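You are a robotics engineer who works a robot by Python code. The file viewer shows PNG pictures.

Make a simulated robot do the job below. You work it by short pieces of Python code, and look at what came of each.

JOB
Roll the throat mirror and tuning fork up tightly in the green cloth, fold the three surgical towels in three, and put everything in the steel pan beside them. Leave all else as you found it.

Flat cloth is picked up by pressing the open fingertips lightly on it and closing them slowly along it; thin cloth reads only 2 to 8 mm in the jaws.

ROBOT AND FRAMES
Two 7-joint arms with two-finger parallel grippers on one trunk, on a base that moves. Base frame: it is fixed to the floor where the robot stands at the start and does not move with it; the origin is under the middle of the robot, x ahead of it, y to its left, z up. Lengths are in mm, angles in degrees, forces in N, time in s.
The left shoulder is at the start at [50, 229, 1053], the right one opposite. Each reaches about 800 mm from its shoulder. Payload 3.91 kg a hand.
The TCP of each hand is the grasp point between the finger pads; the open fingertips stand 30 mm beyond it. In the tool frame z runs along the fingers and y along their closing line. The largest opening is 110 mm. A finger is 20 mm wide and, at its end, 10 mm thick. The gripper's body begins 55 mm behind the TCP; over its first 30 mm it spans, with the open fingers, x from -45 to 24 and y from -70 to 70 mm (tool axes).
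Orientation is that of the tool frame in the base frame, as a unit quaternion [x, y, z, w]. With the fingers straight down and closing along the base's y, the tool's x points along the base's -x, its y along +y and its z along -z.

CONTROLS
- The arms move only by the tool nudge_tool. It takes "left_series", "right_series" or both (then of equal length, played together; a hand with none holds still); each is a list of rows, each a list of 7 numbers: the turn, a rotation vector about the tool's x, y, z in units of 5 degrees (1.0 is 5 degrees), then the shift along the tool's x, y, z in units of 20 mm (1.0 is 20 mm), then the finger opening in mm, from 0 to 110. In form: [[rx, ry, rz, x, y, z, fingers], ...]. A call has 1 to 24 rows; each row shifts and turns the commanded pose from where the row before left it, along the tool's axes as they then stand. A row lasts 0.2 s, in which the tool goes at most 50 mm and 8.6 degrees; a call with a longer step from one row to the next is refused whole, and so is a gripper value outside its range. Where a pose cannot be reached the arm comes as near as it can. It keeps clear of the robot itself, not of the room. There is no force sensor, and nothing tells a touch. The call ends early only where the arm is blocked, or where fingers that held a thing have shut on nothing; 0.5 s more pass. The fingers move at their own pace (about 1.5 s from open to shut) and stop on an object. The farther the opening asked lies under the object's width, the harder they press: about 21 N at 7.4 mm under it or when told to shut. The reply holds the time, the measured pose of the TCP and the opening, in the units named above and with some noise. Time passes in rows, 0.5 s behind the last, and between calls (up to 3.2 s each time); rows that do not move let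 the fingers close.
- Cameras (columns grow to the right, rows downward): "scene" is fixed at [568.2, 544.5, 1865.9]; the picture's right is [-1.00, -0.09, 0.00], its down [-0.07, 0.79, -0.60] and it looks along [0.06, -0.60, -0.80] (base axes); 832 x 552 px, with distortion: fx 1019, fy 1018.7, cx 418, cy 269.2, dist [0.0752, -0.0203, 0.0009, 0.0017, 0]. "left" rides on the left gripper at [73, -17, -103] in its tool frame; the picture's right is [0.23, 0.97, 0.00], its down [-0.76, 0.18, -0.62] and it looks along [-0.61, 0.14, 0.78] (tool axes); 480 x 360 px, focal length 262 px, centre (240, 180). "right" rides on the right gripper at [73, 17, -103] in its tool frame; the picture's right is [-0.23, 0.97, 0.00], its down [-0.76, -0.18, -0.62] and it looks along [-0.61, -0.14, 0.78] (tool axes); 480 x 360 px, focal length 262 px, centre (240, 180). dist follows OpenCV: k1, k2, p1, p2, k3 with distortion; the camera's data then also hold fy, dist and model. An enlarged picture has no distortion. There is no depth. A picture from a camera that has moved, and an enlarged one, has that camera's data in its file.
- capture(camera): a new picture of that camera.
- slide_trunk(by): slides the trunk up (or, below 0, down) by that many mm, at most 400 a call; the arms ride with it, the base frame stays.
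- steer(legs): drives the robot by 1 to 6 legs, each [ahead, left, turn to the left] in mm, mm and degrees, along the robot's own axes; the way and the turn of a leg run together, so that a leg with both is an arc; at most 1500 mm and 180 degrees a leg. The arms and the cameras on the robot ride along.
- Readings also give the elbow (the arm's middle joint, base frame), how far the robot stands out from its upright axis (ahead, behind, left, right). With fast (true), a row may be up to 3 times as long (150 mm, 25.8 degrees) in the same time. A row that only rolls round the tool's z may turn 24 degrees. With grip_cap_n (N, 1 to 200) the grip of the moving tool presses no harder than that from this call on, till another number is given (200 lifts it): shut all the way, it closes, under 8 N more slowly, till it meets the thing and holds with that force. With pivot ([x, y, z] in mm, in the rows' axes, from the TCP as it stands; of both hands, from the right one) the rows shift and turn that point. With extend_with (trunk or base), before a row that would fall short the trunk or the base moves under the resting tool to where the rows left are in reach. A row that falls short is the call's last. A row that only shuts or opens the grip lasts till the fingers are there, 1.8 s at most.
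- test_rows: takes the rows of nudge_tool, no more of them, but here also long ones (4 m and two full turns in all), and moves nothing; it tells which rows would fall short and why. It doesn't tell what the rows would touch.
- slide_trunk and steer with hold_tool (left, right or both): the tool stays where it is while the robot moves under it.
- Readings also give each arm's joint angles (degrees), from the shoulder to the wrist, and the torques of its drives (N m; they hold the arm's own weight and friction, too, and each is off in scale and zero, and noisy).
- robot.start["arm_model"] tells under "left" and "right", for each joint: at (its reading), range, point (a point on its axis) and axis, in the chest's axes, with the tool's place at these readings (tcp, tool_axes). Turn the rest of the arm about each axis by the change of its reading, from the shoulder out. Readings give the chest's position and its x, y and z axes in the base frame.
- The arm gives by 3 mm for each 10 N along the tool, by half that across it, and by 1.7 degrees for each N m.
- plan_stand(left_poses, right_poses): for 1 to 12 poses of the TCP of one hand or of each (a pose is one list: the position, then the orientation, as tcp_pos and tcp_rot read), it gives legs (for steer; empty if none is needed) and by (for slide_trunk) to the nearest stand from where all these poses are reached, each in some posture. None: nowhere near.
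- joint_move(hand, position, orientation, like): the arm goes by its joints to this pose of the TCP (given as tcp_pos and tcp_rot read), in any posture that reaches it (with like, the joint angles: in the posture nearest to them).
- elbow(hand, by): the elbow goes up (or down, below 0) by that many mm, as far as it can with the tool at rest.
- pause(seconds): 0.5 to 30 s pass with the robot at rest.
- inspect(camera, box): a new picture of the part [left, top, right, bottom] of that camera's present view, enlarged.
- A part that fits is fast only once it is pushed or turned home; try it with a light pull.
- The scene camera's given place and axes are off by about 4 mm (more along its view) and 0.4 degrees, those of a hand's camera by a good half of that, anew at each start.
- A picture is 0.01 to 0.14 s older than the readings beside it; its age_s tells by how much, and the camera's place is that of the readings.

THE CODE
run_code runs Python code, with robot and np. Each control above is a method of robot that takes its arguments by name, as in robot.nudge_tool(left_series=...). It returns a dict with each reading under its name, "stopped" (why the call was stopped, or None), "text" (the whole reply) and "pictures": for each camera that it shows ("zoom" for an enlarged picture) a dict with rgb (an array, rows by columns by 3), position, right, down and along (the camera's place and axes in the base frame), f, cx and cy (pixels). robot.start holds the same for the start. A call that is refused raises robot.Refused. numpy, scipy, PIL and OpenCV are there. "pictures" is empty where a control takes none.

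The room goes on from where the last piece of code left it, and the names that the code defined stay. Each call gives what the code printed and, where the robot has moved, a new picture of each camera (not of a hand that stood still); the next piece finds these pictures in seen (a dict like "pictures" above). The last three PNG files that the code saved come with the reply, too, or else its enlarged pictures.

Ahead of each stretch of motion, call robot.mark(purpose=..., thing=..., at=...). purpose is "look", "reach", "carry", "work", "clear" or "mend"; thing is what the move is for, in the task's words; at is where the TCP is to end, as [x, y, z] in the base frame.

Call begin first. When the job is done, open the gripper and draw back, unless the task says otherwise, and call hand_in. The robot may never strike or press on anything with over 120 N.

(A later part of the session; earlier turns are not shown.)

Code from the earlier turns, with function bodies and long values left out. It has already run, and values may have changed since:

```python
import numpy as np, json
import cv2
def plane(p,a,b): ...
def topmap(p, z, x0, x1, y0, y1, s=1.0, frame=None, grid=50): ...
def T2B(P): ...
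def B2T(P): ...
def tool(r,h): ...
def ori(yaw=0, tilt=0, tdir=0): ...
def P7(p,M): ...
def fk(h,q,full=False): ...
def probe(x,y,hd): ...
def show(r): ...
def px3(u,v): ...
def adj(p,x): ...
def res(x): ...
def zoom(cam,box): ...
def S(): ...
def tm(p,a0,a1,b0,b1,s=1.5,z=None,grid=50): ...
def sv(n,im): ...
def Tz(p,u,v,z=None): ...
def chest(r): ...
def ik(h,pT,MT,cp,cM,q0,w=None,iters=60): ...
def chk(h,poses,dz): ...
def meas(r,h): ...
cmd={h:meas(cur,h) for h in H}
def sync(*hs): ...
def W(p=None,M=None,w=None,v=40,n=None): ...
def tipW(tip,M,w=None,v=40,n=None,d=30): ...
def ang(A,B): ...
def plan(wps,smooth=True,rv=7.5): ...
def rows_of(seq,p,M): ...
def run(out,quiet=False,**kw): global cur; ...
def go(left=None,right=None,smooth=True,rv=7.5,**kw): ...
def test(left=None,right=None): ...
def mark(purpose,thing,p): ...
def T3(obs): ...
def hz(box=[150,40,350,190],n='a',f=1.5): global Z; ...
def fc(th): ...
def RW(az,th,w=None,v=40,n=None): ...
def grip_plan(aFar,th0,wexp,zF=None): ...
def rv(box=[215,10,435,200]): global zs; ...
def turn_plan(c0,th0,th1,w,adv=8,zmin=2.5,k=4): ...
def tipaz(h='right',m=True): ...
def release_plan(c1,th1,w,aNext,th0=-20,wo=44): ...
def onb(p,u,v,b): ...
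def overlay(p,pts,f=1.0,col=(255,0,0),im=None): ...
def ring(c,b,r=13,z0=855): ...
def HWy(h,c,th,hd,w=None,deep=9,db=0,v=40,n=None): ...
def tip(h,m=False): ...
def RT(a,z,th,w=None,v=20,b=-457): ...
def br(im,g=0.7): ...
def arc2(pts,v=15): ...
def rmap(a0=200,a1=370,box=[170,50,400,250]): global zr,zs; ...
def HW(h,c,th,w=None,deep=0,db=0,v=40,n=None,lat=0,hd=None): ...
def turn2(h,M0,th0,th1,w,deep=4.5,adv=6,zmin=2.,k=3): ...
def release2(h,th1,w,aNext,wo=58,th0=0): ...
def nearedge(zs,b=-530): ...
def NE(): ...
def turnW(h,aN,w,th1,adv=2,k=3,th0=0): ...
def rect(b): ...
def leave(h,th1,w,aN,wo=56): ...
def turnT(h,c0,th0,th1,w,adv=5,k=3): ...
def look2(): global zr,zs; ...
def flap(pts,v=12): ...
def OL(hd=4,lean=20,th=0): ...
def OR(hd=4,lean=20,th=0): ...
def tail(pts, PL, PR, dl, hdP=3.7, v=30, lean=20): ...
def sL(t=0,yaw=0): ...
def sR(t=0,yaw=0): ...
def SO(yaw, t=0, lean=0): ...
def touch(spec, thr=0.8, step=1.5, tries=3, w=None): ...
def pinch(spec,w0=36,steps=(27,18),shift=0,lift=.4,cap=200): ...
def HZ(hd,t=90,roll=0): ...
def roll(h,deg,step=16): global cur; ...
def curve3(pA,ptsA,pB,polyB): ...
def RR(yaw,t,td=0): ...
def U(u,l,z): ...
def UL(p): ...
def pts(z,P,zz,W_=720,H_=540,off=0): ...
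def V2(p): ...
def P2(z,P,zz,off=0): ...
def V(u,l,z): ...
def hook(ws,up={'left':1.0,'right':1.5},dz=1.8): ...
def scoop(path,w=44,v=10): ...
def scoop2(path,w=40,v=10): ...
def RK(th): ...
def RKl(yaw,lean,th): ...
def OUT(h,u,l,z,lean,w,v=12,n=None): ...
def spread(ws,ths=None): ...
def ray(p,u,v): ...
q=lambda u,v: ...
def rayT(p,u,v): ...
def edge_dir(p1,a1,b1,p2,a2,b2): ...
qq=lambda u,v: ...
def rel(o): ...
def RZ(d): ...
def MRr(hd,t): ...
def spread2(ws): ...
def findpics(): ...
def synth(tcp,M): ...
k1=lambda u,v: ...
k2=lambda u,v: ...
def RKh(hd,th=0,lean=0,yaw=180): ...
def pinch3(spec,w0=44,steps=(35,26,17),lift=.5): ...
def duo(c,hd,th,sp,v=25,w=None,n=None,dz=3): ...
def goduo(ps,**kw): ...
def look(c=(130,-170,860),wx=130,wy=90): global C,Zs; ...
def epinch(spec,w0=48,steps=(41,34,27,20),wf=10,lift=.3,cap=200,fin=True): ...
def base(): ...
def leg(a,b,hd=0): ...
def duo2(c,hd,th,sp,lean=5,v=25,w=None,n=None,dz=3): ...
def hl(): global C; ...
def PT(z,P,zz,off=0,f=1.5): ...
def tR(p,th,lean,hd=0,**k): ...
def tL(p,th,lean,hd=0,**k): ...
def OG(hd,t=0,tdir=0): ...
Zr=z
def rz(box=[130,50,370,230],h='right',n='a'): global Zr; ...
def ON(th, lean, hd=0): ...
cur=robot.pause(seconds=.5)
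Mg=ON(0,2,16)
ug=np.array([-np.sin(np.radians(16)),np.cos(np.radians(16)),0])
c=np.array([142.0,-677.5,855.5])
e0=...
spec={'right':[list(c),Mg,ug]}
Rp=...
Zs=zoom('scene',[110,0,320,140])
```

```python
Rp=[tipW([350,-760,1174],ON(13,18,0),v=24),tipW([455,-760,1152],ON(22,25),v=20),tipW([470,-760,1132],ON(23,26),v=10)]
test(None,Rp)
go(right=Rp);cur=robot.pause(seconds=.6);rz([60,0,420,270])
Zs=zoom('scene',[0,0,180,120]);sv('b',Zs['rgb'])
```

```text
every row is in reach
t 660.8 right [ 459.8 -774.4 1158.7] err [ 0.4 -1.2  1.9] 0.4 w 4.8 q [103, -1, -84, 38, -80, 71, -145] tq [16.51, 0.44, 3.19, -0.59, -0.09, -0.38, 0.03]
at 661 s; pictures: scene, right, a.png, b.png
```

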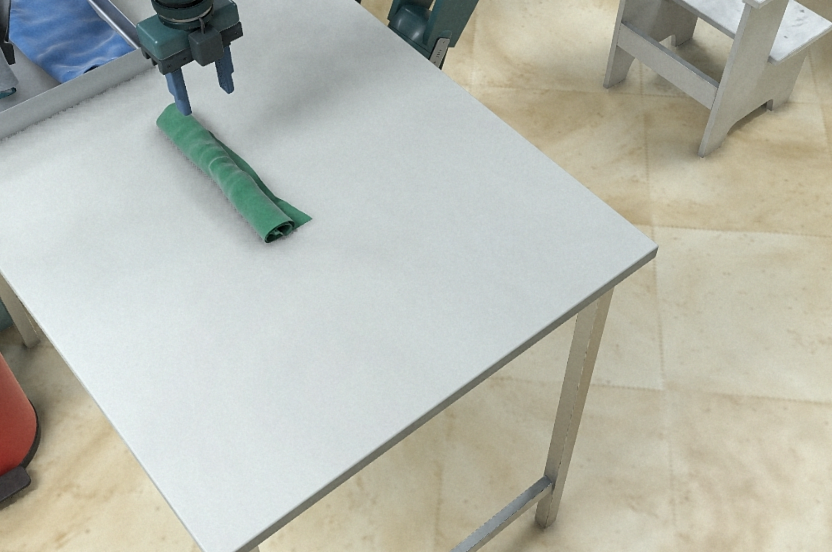

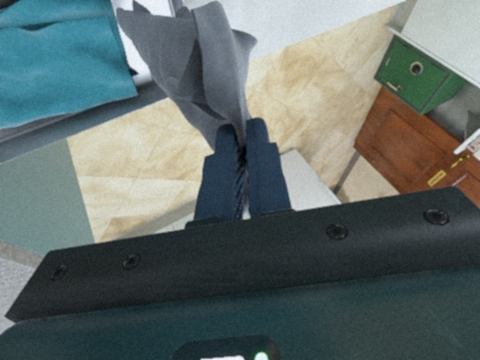

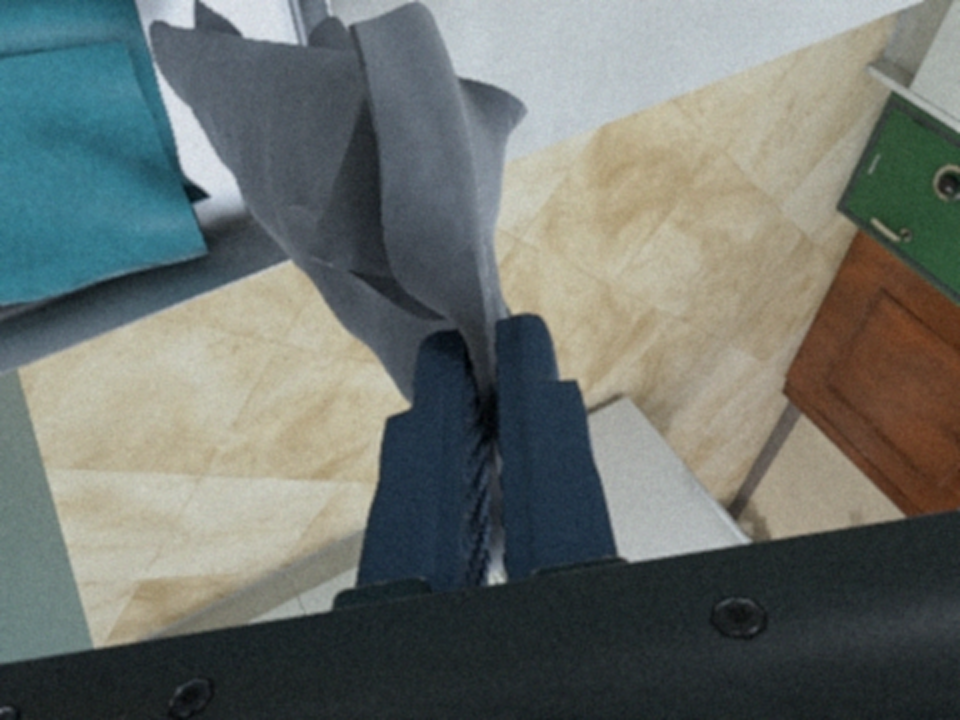

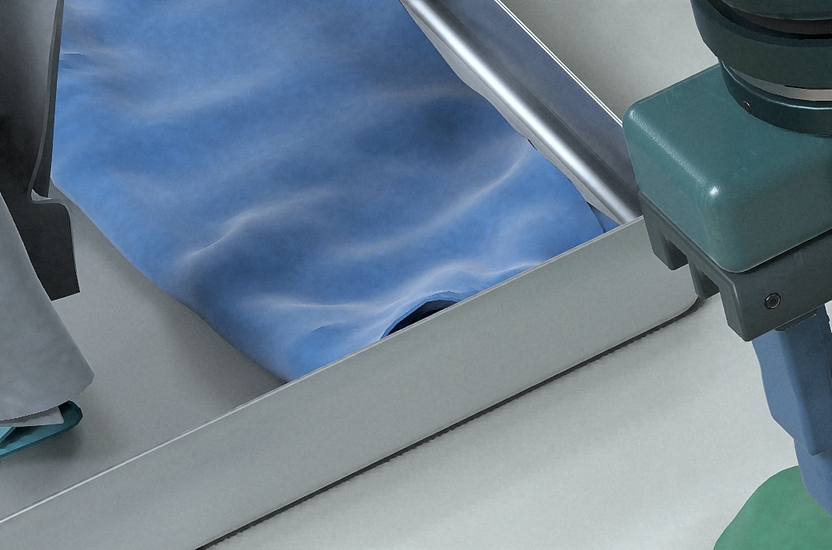

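```python
for zp in [(525,110),(330,18),(200,2),(152,25)]:
    for sp_ in [(93,378),(80,293),(62,418)]:
        print(zp,sp_,T3([(Zr,zp[0]/2,zp[1]/2),(Zs,*sp_)]))
for zz in (870,885,900,915): print(zz,[Tz(Zs,u,v,zz).round(0).tolist() for u,v in [(93,378),(80,293),(62,418)]])
```

```text
(525, 110) (93, 378) (array([ 519.4, -655.4,  980.2]), array([5.6, 5.6]))
(525, 110) (80, 293) (array([ 509.3, -666.5,  997.6]), array([3.4, 3.4]))
(525, 110) (62, 418) (array([ 528.7, -651.9,  972.7]), array([1.8, 1.8]))
(330, 18) (93, 378) (array([ 498.1, -715.7,  925.2]), array([2.5, 2.5]))
(330, 18) (80, 293) (array([ 489. , -723. ,  947.7]), array([4.2, 4.2]))
(330, 18) (62, 418) (array([ 507.1, -714.3,  915.3]), array([6.7, 6.7]))
(200, 2) (93, 378) (array([ 491. , -757.2,  892.7]), array([0., 0.]))
(200, 2) (80, 293) (array([ 482.1, -761.5,  918.4]), array([2., 2.]))
(200, 2) (62, 418) (array([ 500.1, -757.3,  881.1]), array([4.4, 4.4]))
(152, 25) (93, 378) (array([ 492.5, -775. ,  882.1]), array([5.9, 5.9]))
(152, 25) (80, 293) (array([ 483.4, -778. ,  908.9]), array([3.4, 3.4]))
(152, 25) (62, 418) (array([ 501.8, -775.9,  869.8]), array([1.7, 1.7]))
870 [[485.0, -785.0, 870.0], [470.0, -824.0, 870.0], [501.0, -774.0, 870.0]]
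885 [[489.0, -767.0, 885.0], [474.0, -805.0, 885.0], [504.0, -756.0, 885.0]]
900 [[493.0, -748.0, 900.0], [478.0, -786.0, 900.0], [508.0, -738.0, 900.0]]
915 [[497.0, -730.0, 915.0], [483.0, -767.0, 915.0], [512.0, -720.0, 915.0]]
at 661 s; pictures: none, as the robot has not moved
```

```python
z=zoom('right',[100,0,280,135]);im=z['rgb'].astype(float);im=np.clip((im-30)*2.0,0,255).astype(np.uint8)
sv('a',cv2.resize(im,None,fx=2,fy=2,interpolation=cv2.INTER_CUBIC))
z=zoom('scene',[0,0,70,110]);im=np.clip((z['rgb'].astype(float)/255)**.7*255,0,255).astype(np.uint8);sv('b',im)
```

```text
at 661 s; pictures: a.png, b.png
```

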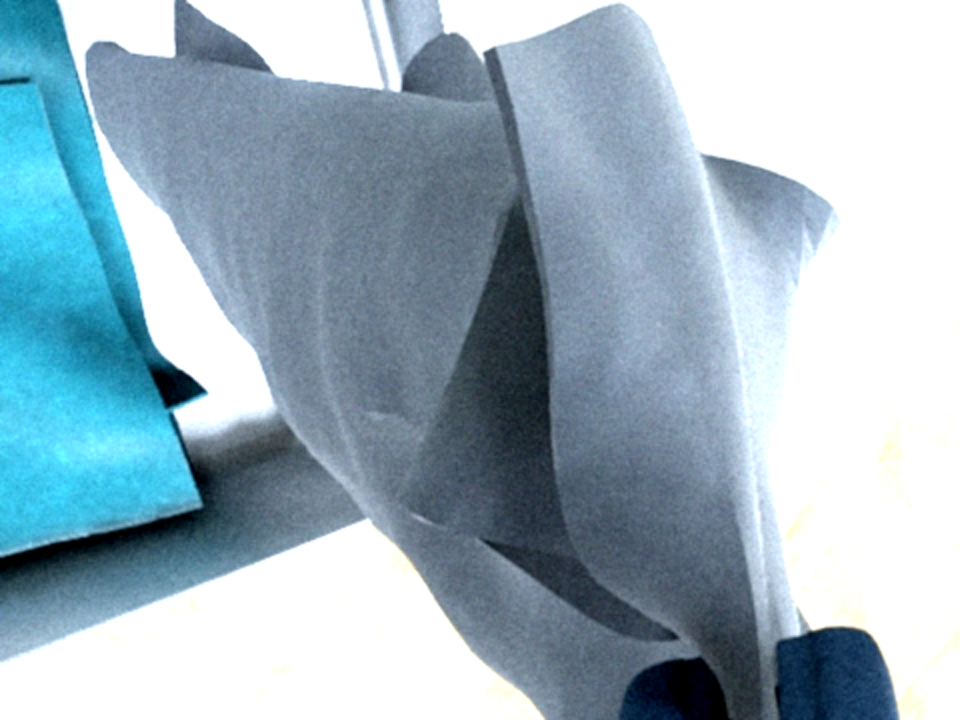

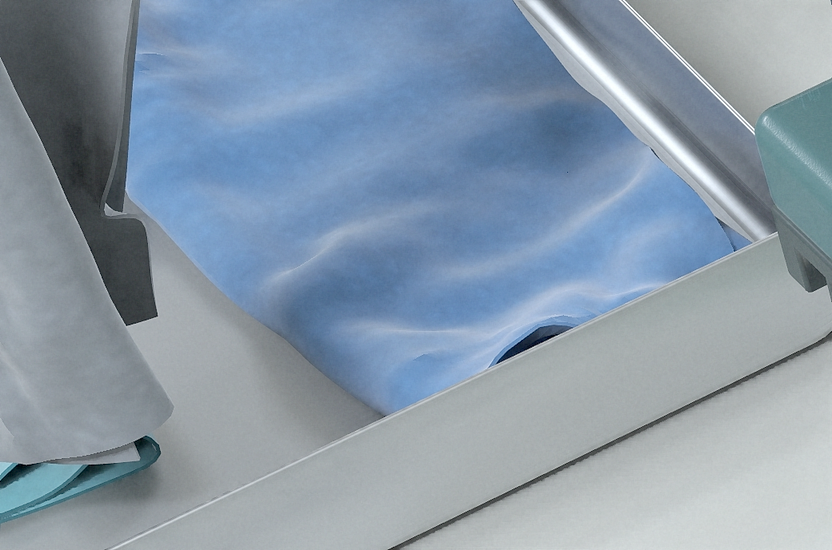

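```python
Rp=[tipW([410,-755,1146],ON(4,22,-10),v=12)]
test(None,Rp)
mark('mend','grey towel',[406,-766,1174])
go(right=Rp,rv=3.5);cur=robot.pause(seconds=.6);rz([100,0,340,180])
Zs=zoom('scene',[0,0,180,120]);sv('b',np.clip((Zs['rgb'].astype(float)/255)**.8*255,0,255).astype(np.uint8))
```

```text
every row is in reach
t 663.2 right [ 406.7 -767.5 1175.1] err [ 0.6 -1.8  1.4] 0.2 w 4.8 q [107, -6, -83, 32, -74, 88, -130] tq [15.2, 1.28, 3.17, -0.64, 0.06, -0.18, 0.09]
at 664 s; pictures: scene, right, a.png, b.png
```

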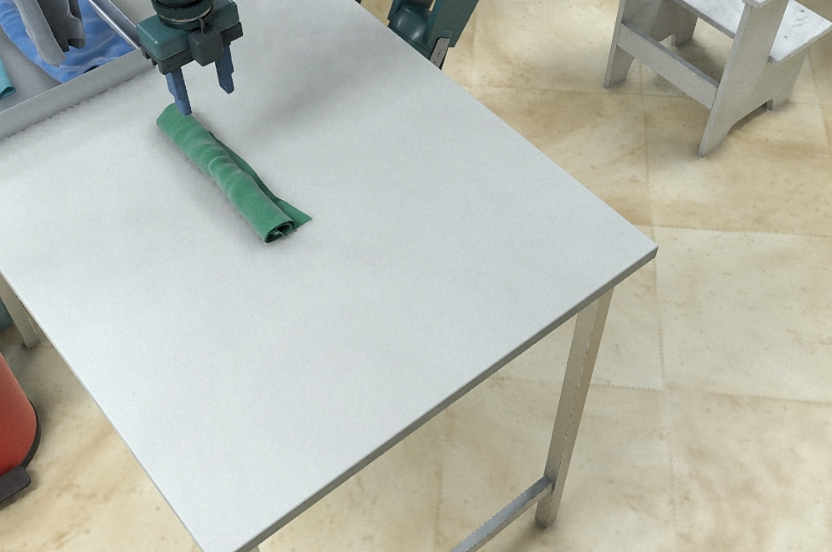

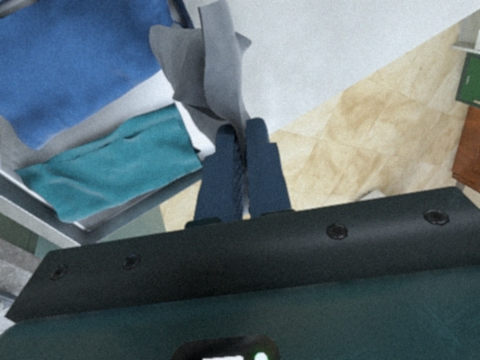

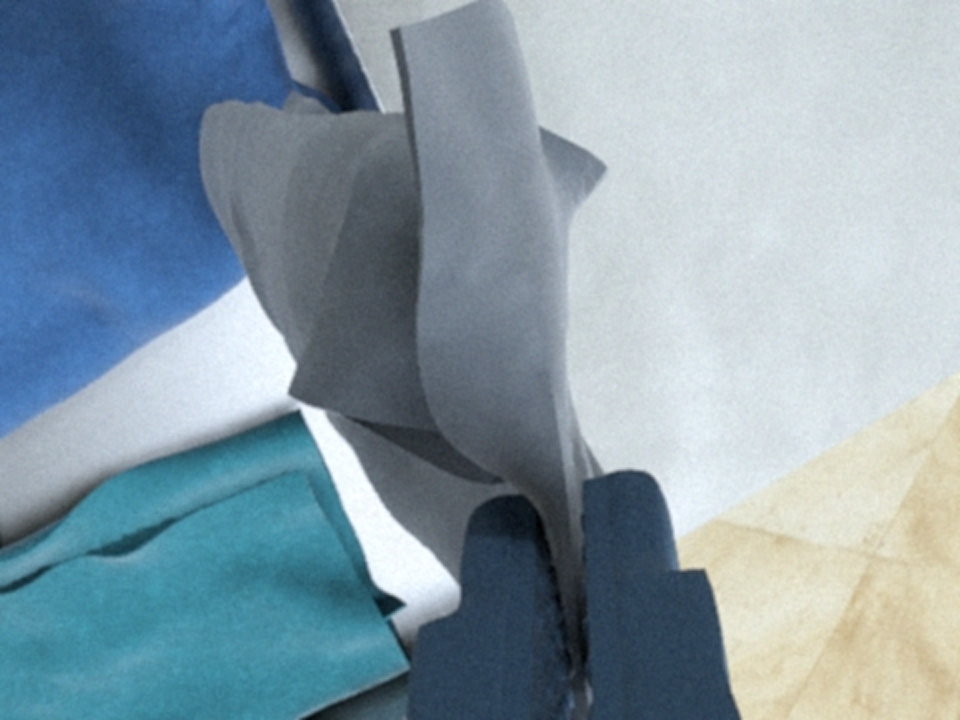

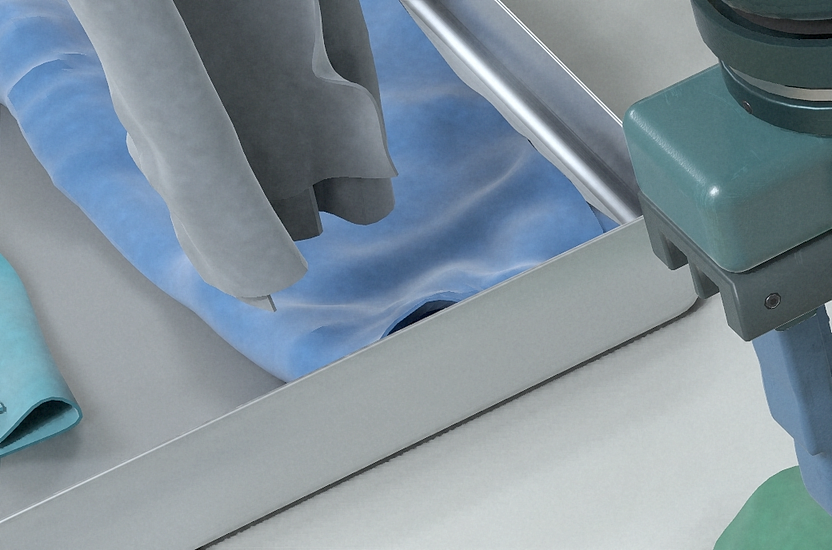

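```python
for zz in (905,915,925): print(zz,[Tz(Zs,u,v,zz)[:2].round(0).tolist() for u,v in [(397,175),(315,183),(275,205),(393,205),(360,225),(320,235),(307,265),(255,297),(195,265),(275,310)]])
for zp in [(606,167),(205,110),(298,88)]:
    for sp_ in [(397,175),(393,205),(307,265),(320,235)]:
        print(zp,sp_,T3([(Zr,zp[0]/2,zp[1]/2),(Zs,*sp_)]))
```

```text
905 [[378.0, -767.0], [400.0, -780.0], [414.0, -779.0], [386.0, -755.0], [399.0, -753.0], [410.0, -757.0], [420.0, -747.0], [440.0, -744.0], [447.0, -769.0], [438.0, -734.0]]
915 [[382.0, -754.0], [403.0, -767.0], [418.0, -766.0], [390.0, -743.0], [402.0, -741.0], [414.0, -744.0], [424.0, -735.0], [443.0, -732.0], [450.0, -757.0], [441.0, -722.0]]
925 [[386.0, -742.0], [407.0, -755.0], [421.0, -753.0], [394.0, -730.0], [406.0, -728.0], [418.0, -732.0], [427.0, -722.0], [446.0, -719.0], [453.0, -744.0], [444.0, -710.0]]
(606, 167) (397, 175) (array([ 416.2, -670.9,  985.8]), array([7.3, 7.3]))
(606, 167) (393, 205) (array([ 419.8, -668.6,  978.2]), array([6.3, 6.3]))
(606, 167) (307, 265) (array([ 436.3, -668.7,  965.7]), array([6.4, 6.4]))
(606, 167) (320, 235) (array([ 431.6, -670.5,  972.9]), array([4.1, 4.1]))
(205, 110) (397, 175) (array([ 379.9, -756.9,  912.4]), array([1.3, 1.3]))
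(205, 110) (393, 205) (array([ 382.7, -756.9,  902.2]), array([2.6, 2.6]))
(205, 110) (307, 265) (array([ 398.7, -761.2,  886. ]), array([16.9, 16.9]))
(205, 110) (320, 235) (array([ 394.6, -760.8,  895.7]), array([14.2, 14.2]))
(298, 88) (397, 175) (array([ 385.3, -733. ,  930.8]), array([3.4, 3.4]))
(298, 88) (393, 205) (array([ 388.2, -732.3,  921.3]), array([4.8, 4.8]))
(298, 88) (307, 265) (array([ 404.1, -735.3,  906.6]), array([18.8, 18.8]))
(298, 88) (320, 235) (array([ 400. , -735.5,  915.6]), array([16.1, 16.1]))
at 664 s; pictures: none, as the robot has not moved
```

```python
Rp=[tipW([430,-752,1122],ON(10,25,-12),v=10),tipW([430,-760,1101],ON(9,25,-12),v=8),tipW([424,-797,1072],ON(7,25,-10),v=12)]
test(None,Rp)
mark('carry','grey towel',[440,-995,915])
go(right=Rp,rv=4);rz([60,0,340,210])
Zs=zoom('scene',[0,0,180,120]);sv('b',np.clip((Zs['rgb'].astype(float)/255)**.8*255,0,255).astype(np.uint8))
```

```text
every row is in reach
t 670.2 right [ 419.3 -809.8 1100.4] err [ 0.8 -0.9  1.4] 0.4 w 4.8 q [100, 9, -87, 53, -76, 75, -127] tq [16.4, -0.05, 4.16, -0.99, -0.02, -0.22, 0.14]
at 670 s; pictures: scene, right, a.png, b.png
```

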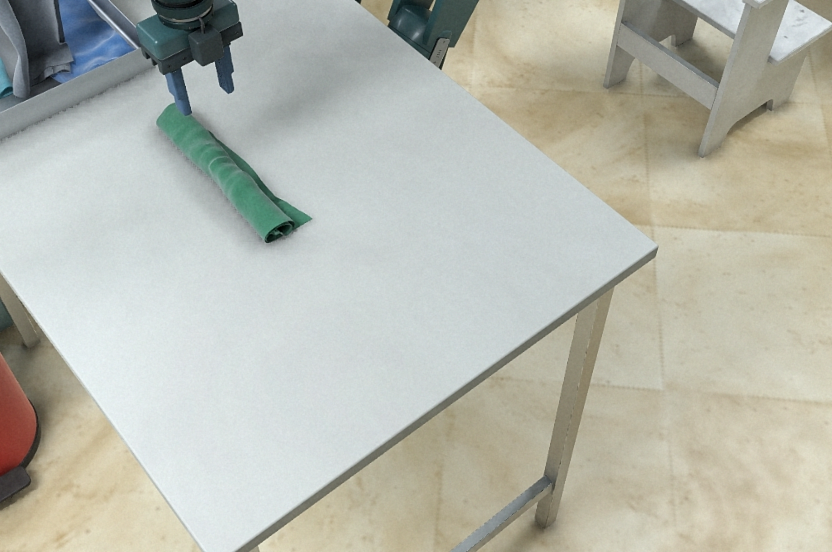

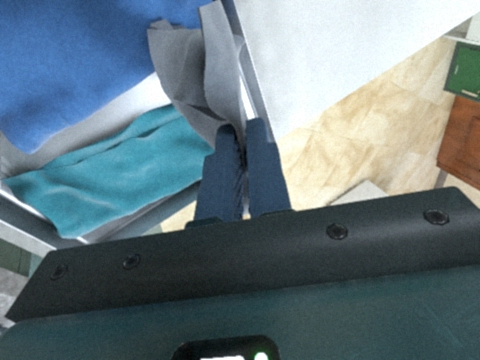

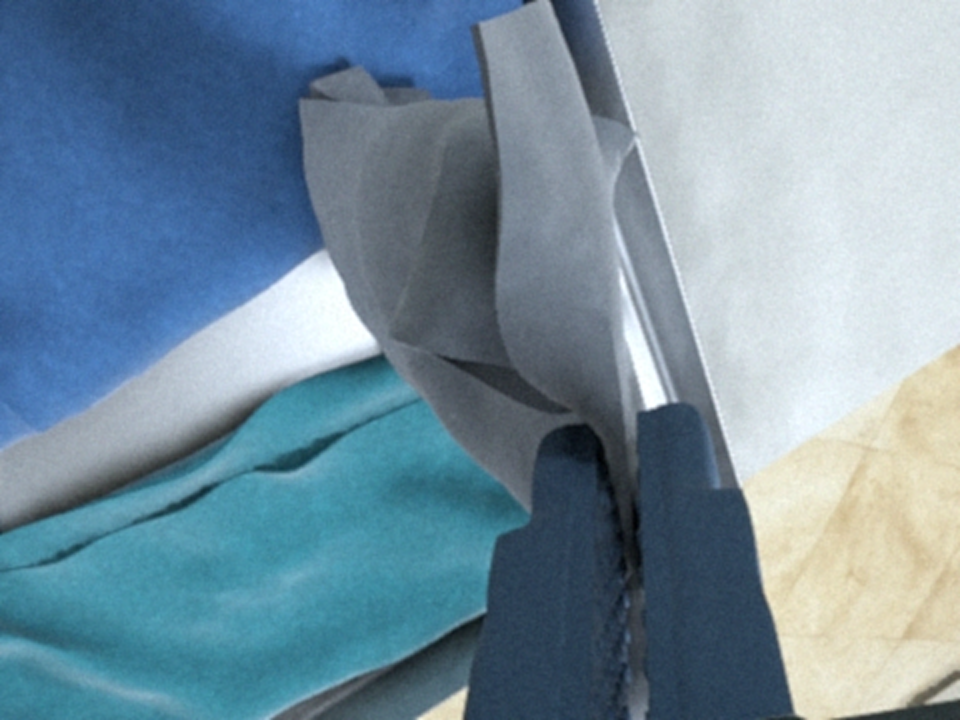

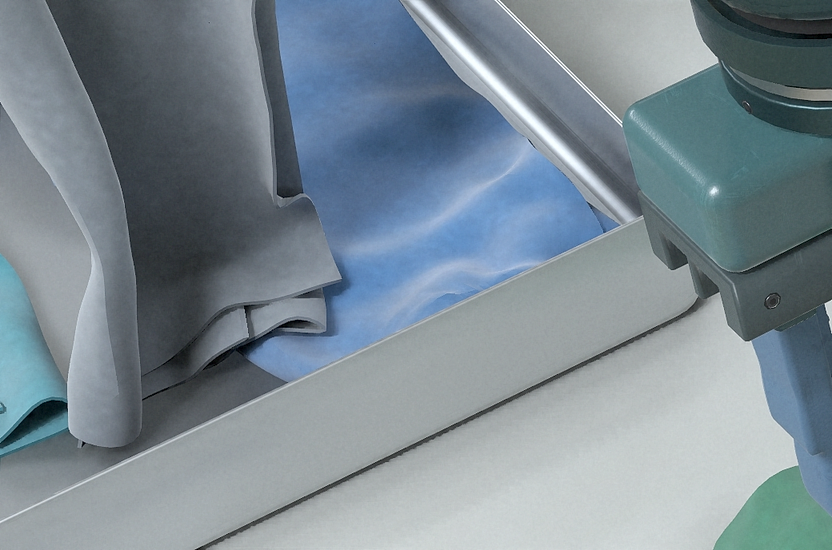

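```python
Rp=[tipW([424,-835,1040],ON(6,25,-8),v=16),tipW([428,-885,995],ON(5,25,-4),v=18)]
go(right=Rp,rv=4);rz([60,0,420,270])
Zs=zoom('scene',[0,0,180,120]);sv('b',np.clip((Zs['rgb'].astype(float)/255)**.8*255,0,255).astype(np.uint8))
```

```text
t 672.4 right [ 425.  -899.2 1023. ] err [ 0.3 -1.7  0.9] 0.4 w 4.8 q [91, 20, -86, 58, -75, 74, -141] tq [16.26, -0.47, 4.82, -0.1, -0.01, -0.27, 0.13]
at 673 s; pictures: scene, right, a.png, b.png
```

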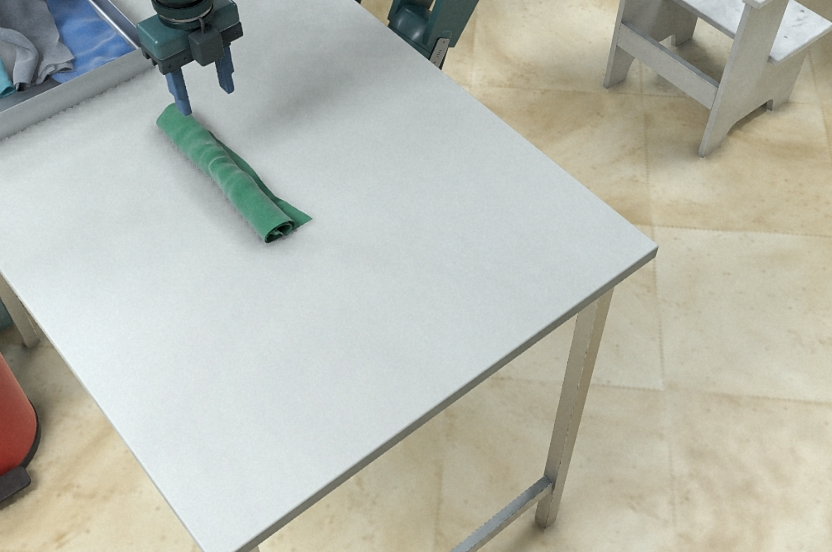

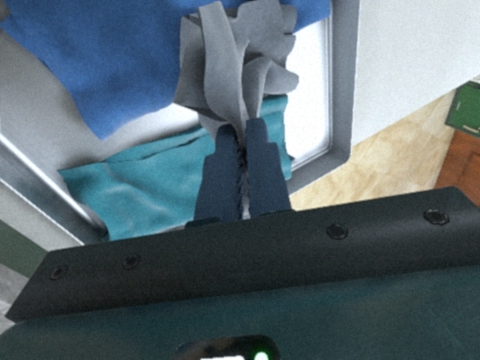

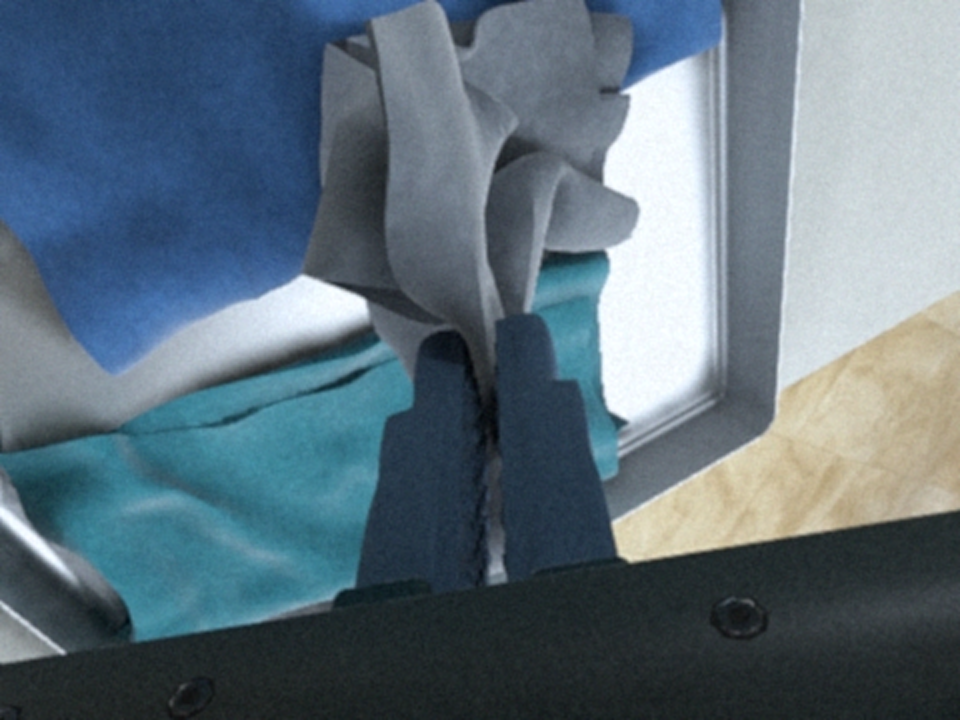

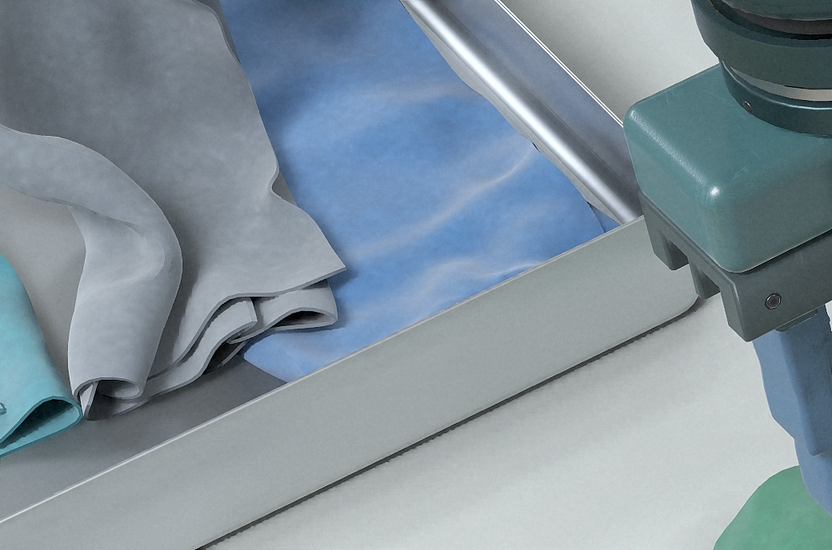

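```python
Rp=[tipW([448,-930,952],ON(9,24,0),v=16),tipW([466,-975,912],ON(13,22,3),v=14)]
test(None,Rp+[tipW([468,-990,886],ON(14,17,3))])
go(right=Rp,rv=4);rz([60,0,480,315])
Zs=zoom('scene',[0,0,180,120]);sv('b',np.clip((Zs['rgb'].astype(float)/255)**.8*255,0,255).astype(np.uint8))
```

```text
every row is in reach
t 675.0 right [ 459.5 -988.   939.4] err [-0.9 -1.4  0.3] 0.6 w 4.8 q [83, 26, -86, 51, -78, 67, -164] tq [16.04, 0.33, 4.37, 0.79, -0.01, -0.28, 0.09]
at 675 s; pictures: scene, right, a.png, b.png
```

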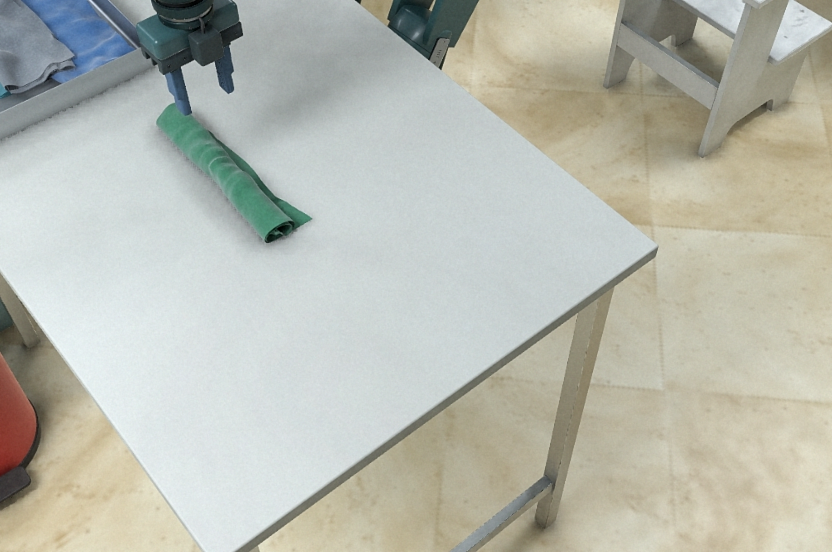

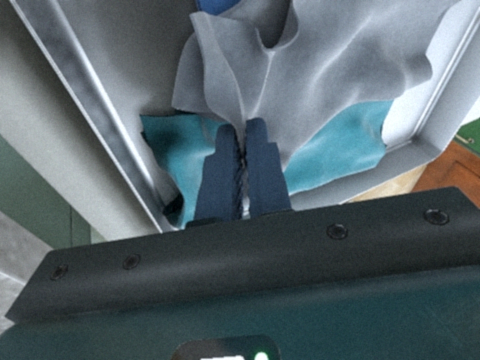

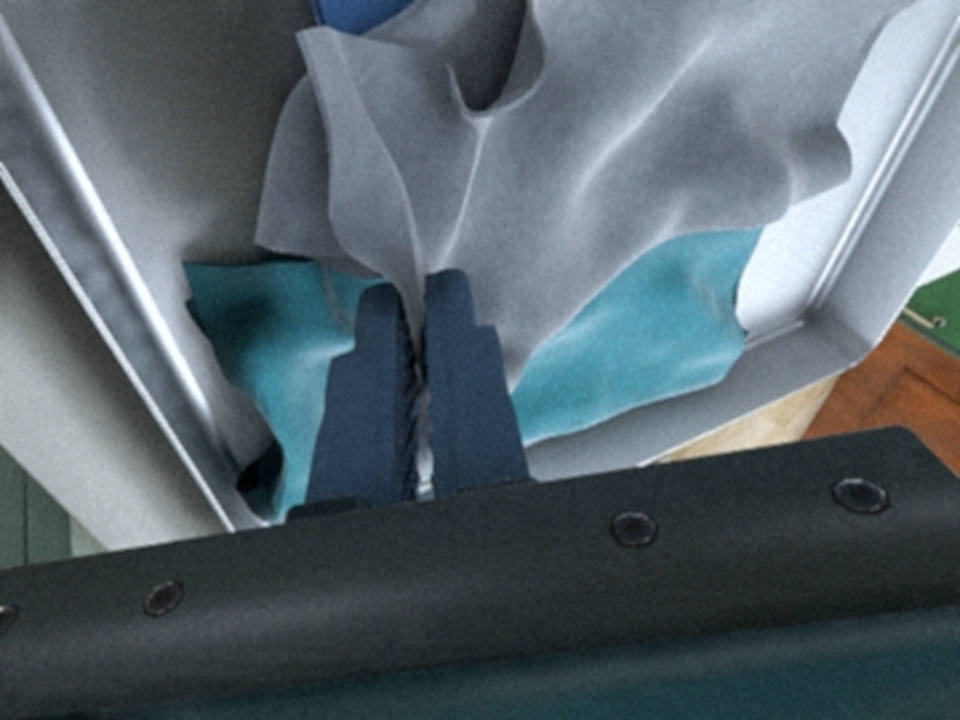

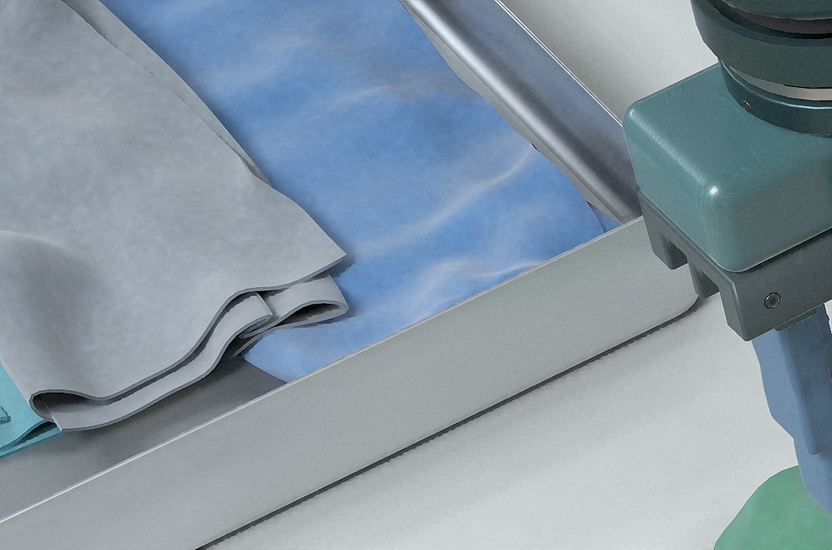

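```python
D=[tipW([468,-987,896],ON(14,19,3),v=10),tipW([468,-992,881],ON(14,18,3),v=7)]
E=[tipW([468,-993,881],ON(14,18,3),w=26,n=1),W(n=1),tipW([466,-997,896],ON(13,16,3),w=26,v=9),tipW([455,-1003,935],ON(11,13,2),w=30,v=16),tipW([340,-985,1040],ON(0,10,-10),w=44,v=35)]
test(None,D+E)
go(right=D,quiet=True);mark('clear','grey towel',[340,-990,1070]);go(right=E);rz([60,0,480,315])
Zs=zoom('scene',[0,0,180,120]);sv('b',np.clip((Zs['rgb'].astype(float)/255)**.8*255,0,255).astype(np.uint8))
```

```text
every row is in reach
t 679.8 right [ 337.9 -990.9 1070.9] err [-1.2 -0.7  1.4] 0.3 w 43.8 q [101, 37, -90, 83, -77, 89, -123] tq [14.36, -0.93, 5.26, -0.96, -0.03, 0.02, 0.06]
at 680 s; pictures: scene, right, a.png, b.png
```

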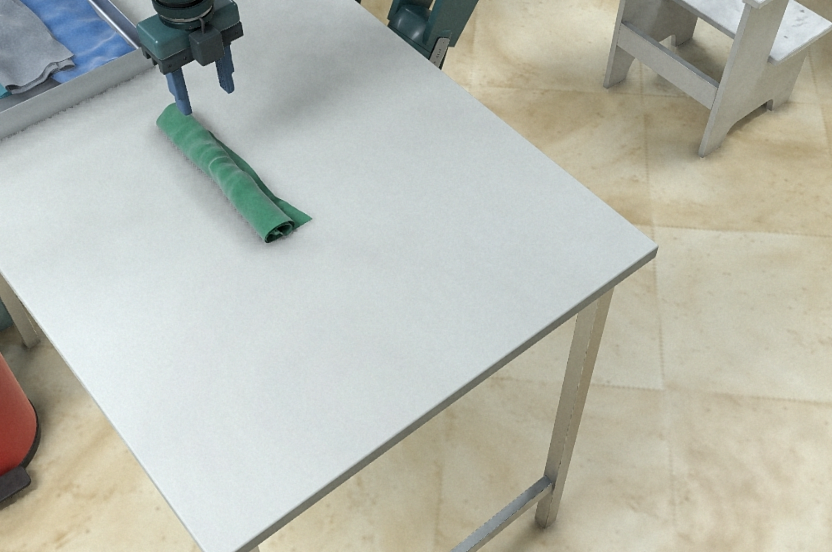

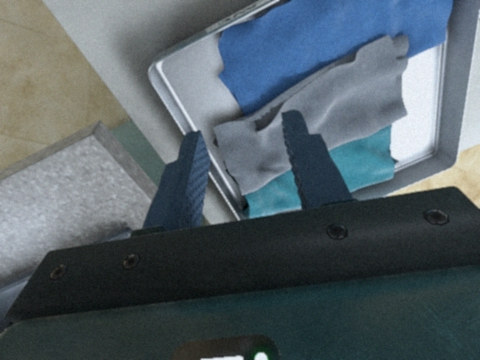

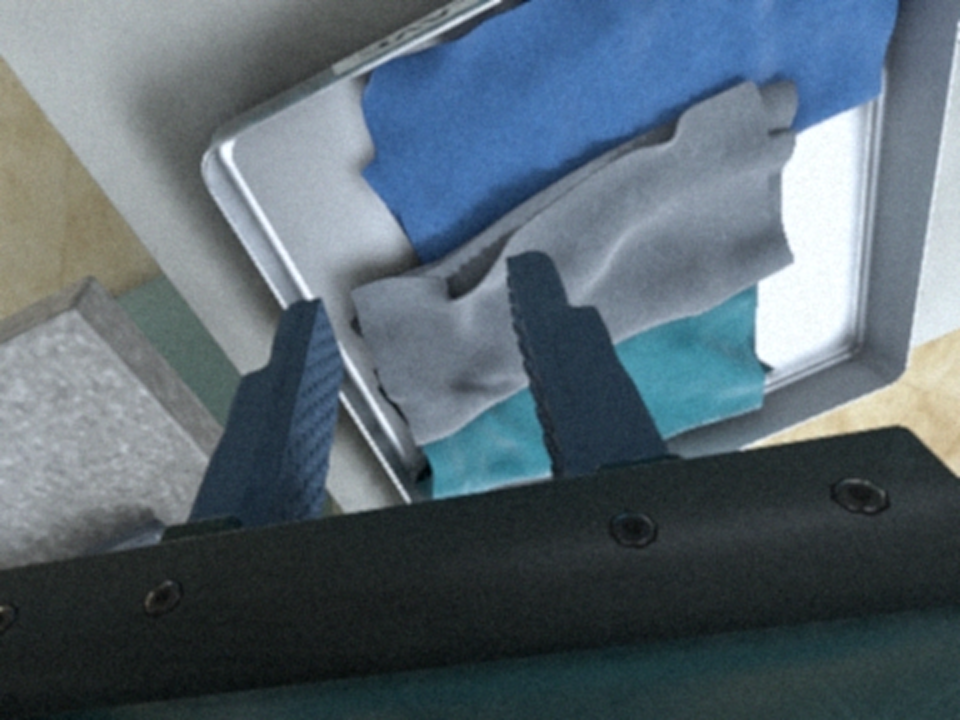

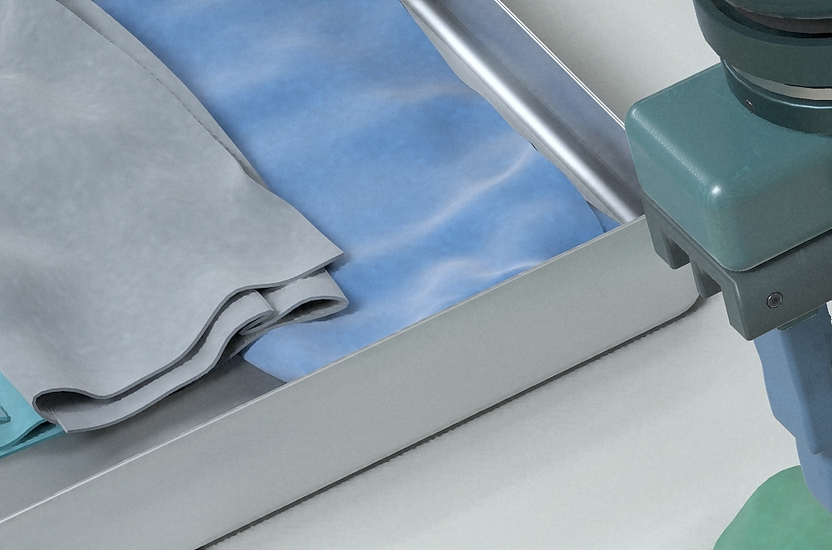

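```python
print('grey',[Tz(Zr,u/2,v/2,876)[:2].round(0).tolist() for u,v in [(790,82),(752,82),(600,155),(440,265),(352,290),(420,445),(792,262)]])
print('blue',[Tz(Zr,u/2,v/2,864)[:2].round(0).tolist() for u,v in [(370,72),(363,172),(425,265),(880,95)]])
Zs=zoom('scene',[135,85,345,260]);sv('b',Zs['rgb'])
s=S();sv('a',tm(s,280,440,-640,-290,s=3,z=872))
hl()
```

```text
grey [[403.0, -773.0], [394.0, -792.0], [393.0, -871.0], [409.0, -967.0], [399.0, -1015.0], [518.0, -1025.0], [508.0, -774.0]]
blue [[313.0, -960.0], [351.0, -983.0], [410.0, -974.0], [438.0, -716.0]]
at 680 s; pictures: b.png, a.png, h.png
```

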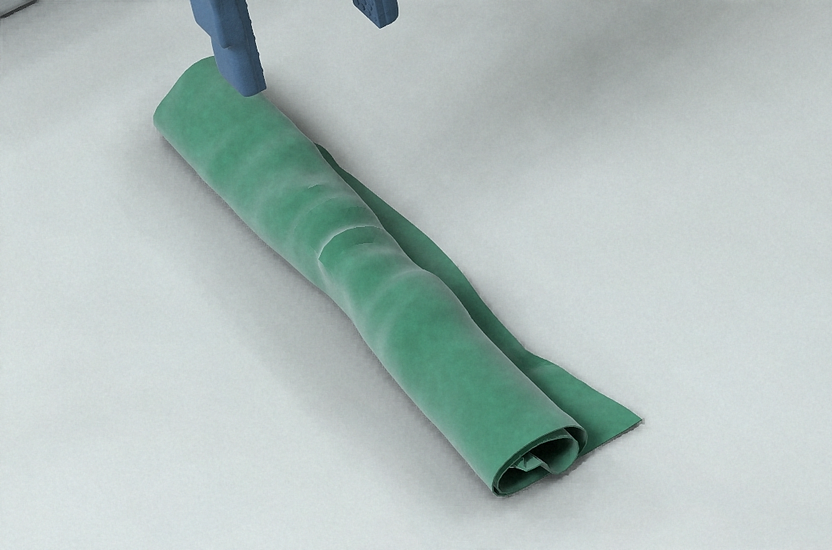

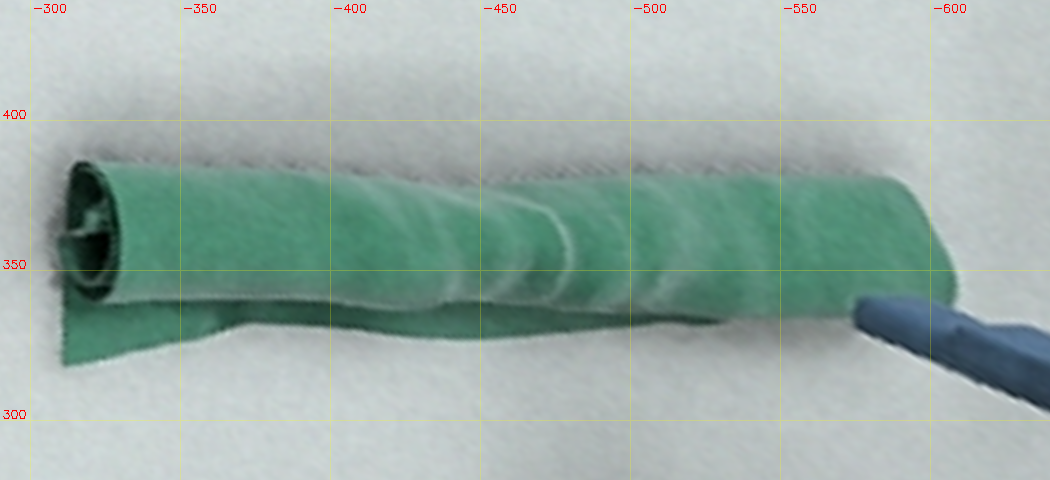

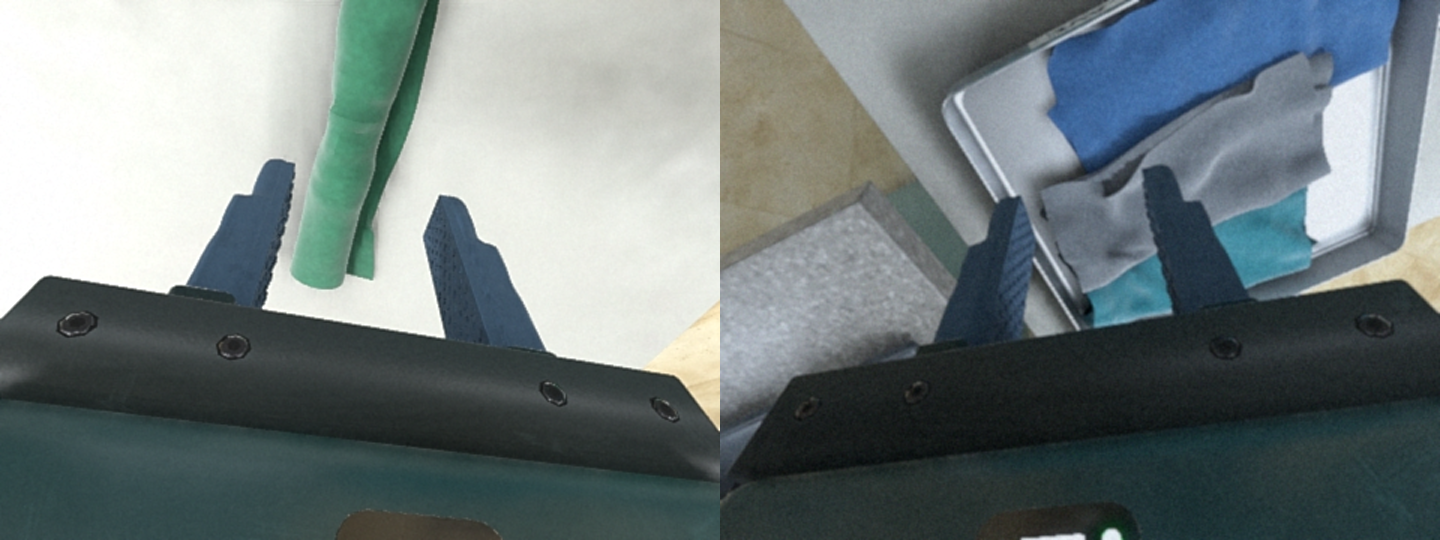

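```python
Mo=OG(-91,7,180)
Lp=[tipW([360,-456,905],Mo,54,v=22),tipW([360,-454,872],Mo,v=12),tipW([360,-454,859],Mo,v=7)]
Rp=[tipW([250,-1030,1030],ON(0,6,12),v=30),tipW([200,-1060,1010],ON(0,2,28),v=30),tipW([190,-1065,1005],ON(0,0,32),v=30)]
test(Lp,Rp)
mark('reach','green roll',[364,-454,889])
go(left=Lp,right=Rp);rz([130,20,370,230],'left')
Zs=zoom('scene',[135,85,345,260]);sv('b',Zs['rgb'])
```

```text
every row is in reach
t 682.1 left [ 363.2 -453.5  890. ] err [-0.4  0.5  1.2] 0.2 w 54.7 q [82, 43, -93, 57, -89, 87, -77] tq [15.6, 0.48, 5.22, 0.08, -0.01, -0.03, 0.17]
t 682.1 right [  189.8 -1065.2  1036.5] err [-0.2 -0.2  1.5] 0.3 w 43.8 q [102, 61, -91, 120, -80, 95, -152] tq [9.24, -1.79, 4.53, -0.61, -0.27, 0.07, 0.1]
at 682 s; pictures: scene, right, left, a.png, b.png
```

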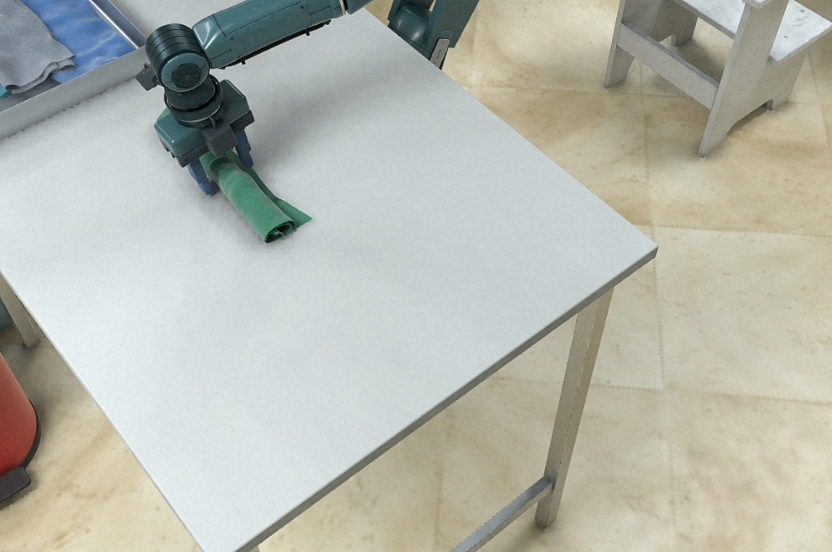

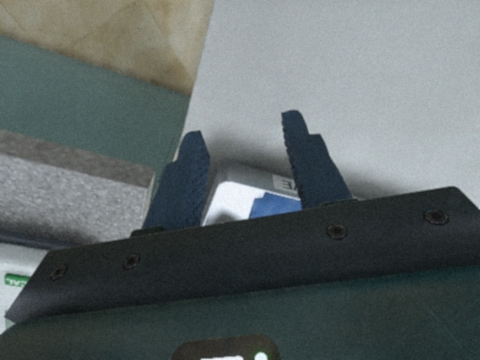

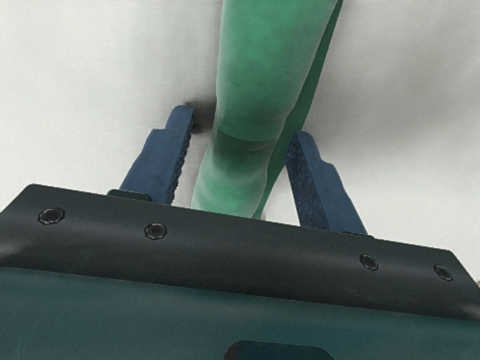

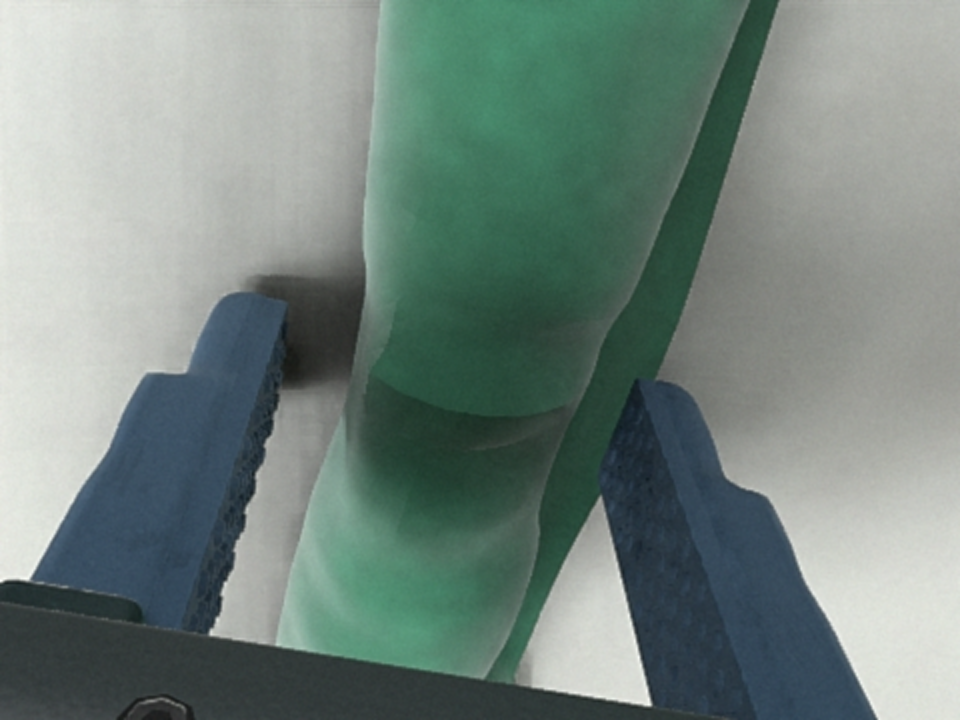

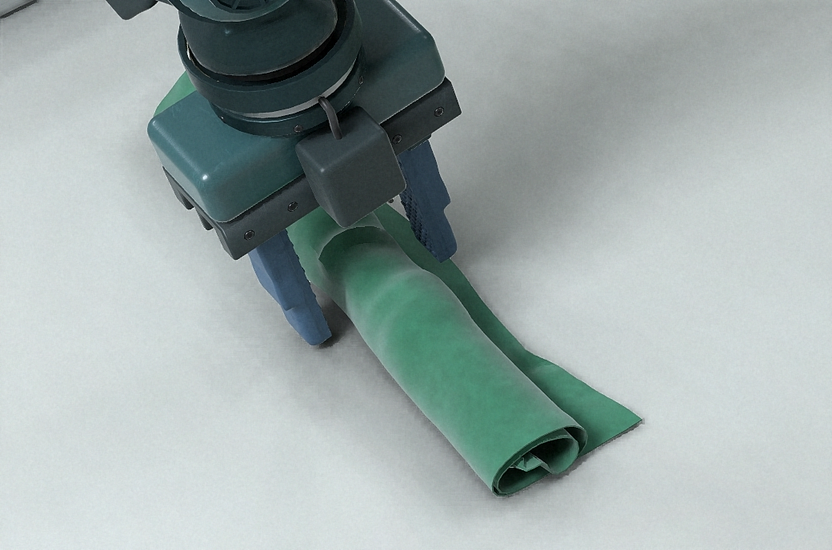

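```python
go(left=[tipW([359.5,-454,857.3],Mo,42,n=1),tipW([359.5,-454,856],Mo,0,n=1),W(n=2)],grip_cap_n=7,quiet=True);print(cur['left_width'],(meas(cur,'left')[0]-cmd['left'][0]).round(1))
mark('carry','green roll',[358,-875,902])
go(left=[W(n=2),tipW([359.5,-454,866],Mo,v=6),tipW([359.5,-454,888],Mo,v=10)],grip_cap_n=11);rz([130,0,370,210],'left')
Zs=zoom('scene',[115,65,345,260]);sv('b',Zs['rgb'])
```

```text
36.7 [0.3 0.9 1.5]
t 685.3 left [ 363.1 -453.3  918.7] err [-0.1  0.7  0.9] 0.2 w 23.1 q [86, 44, -94, 59, -87, 89, -76] tq [16.53, 0.3, 5.84, -0.26, 0.01, 0.12, 0.17]
at 685 s; pictures: scene, left, a.png, b.png
```

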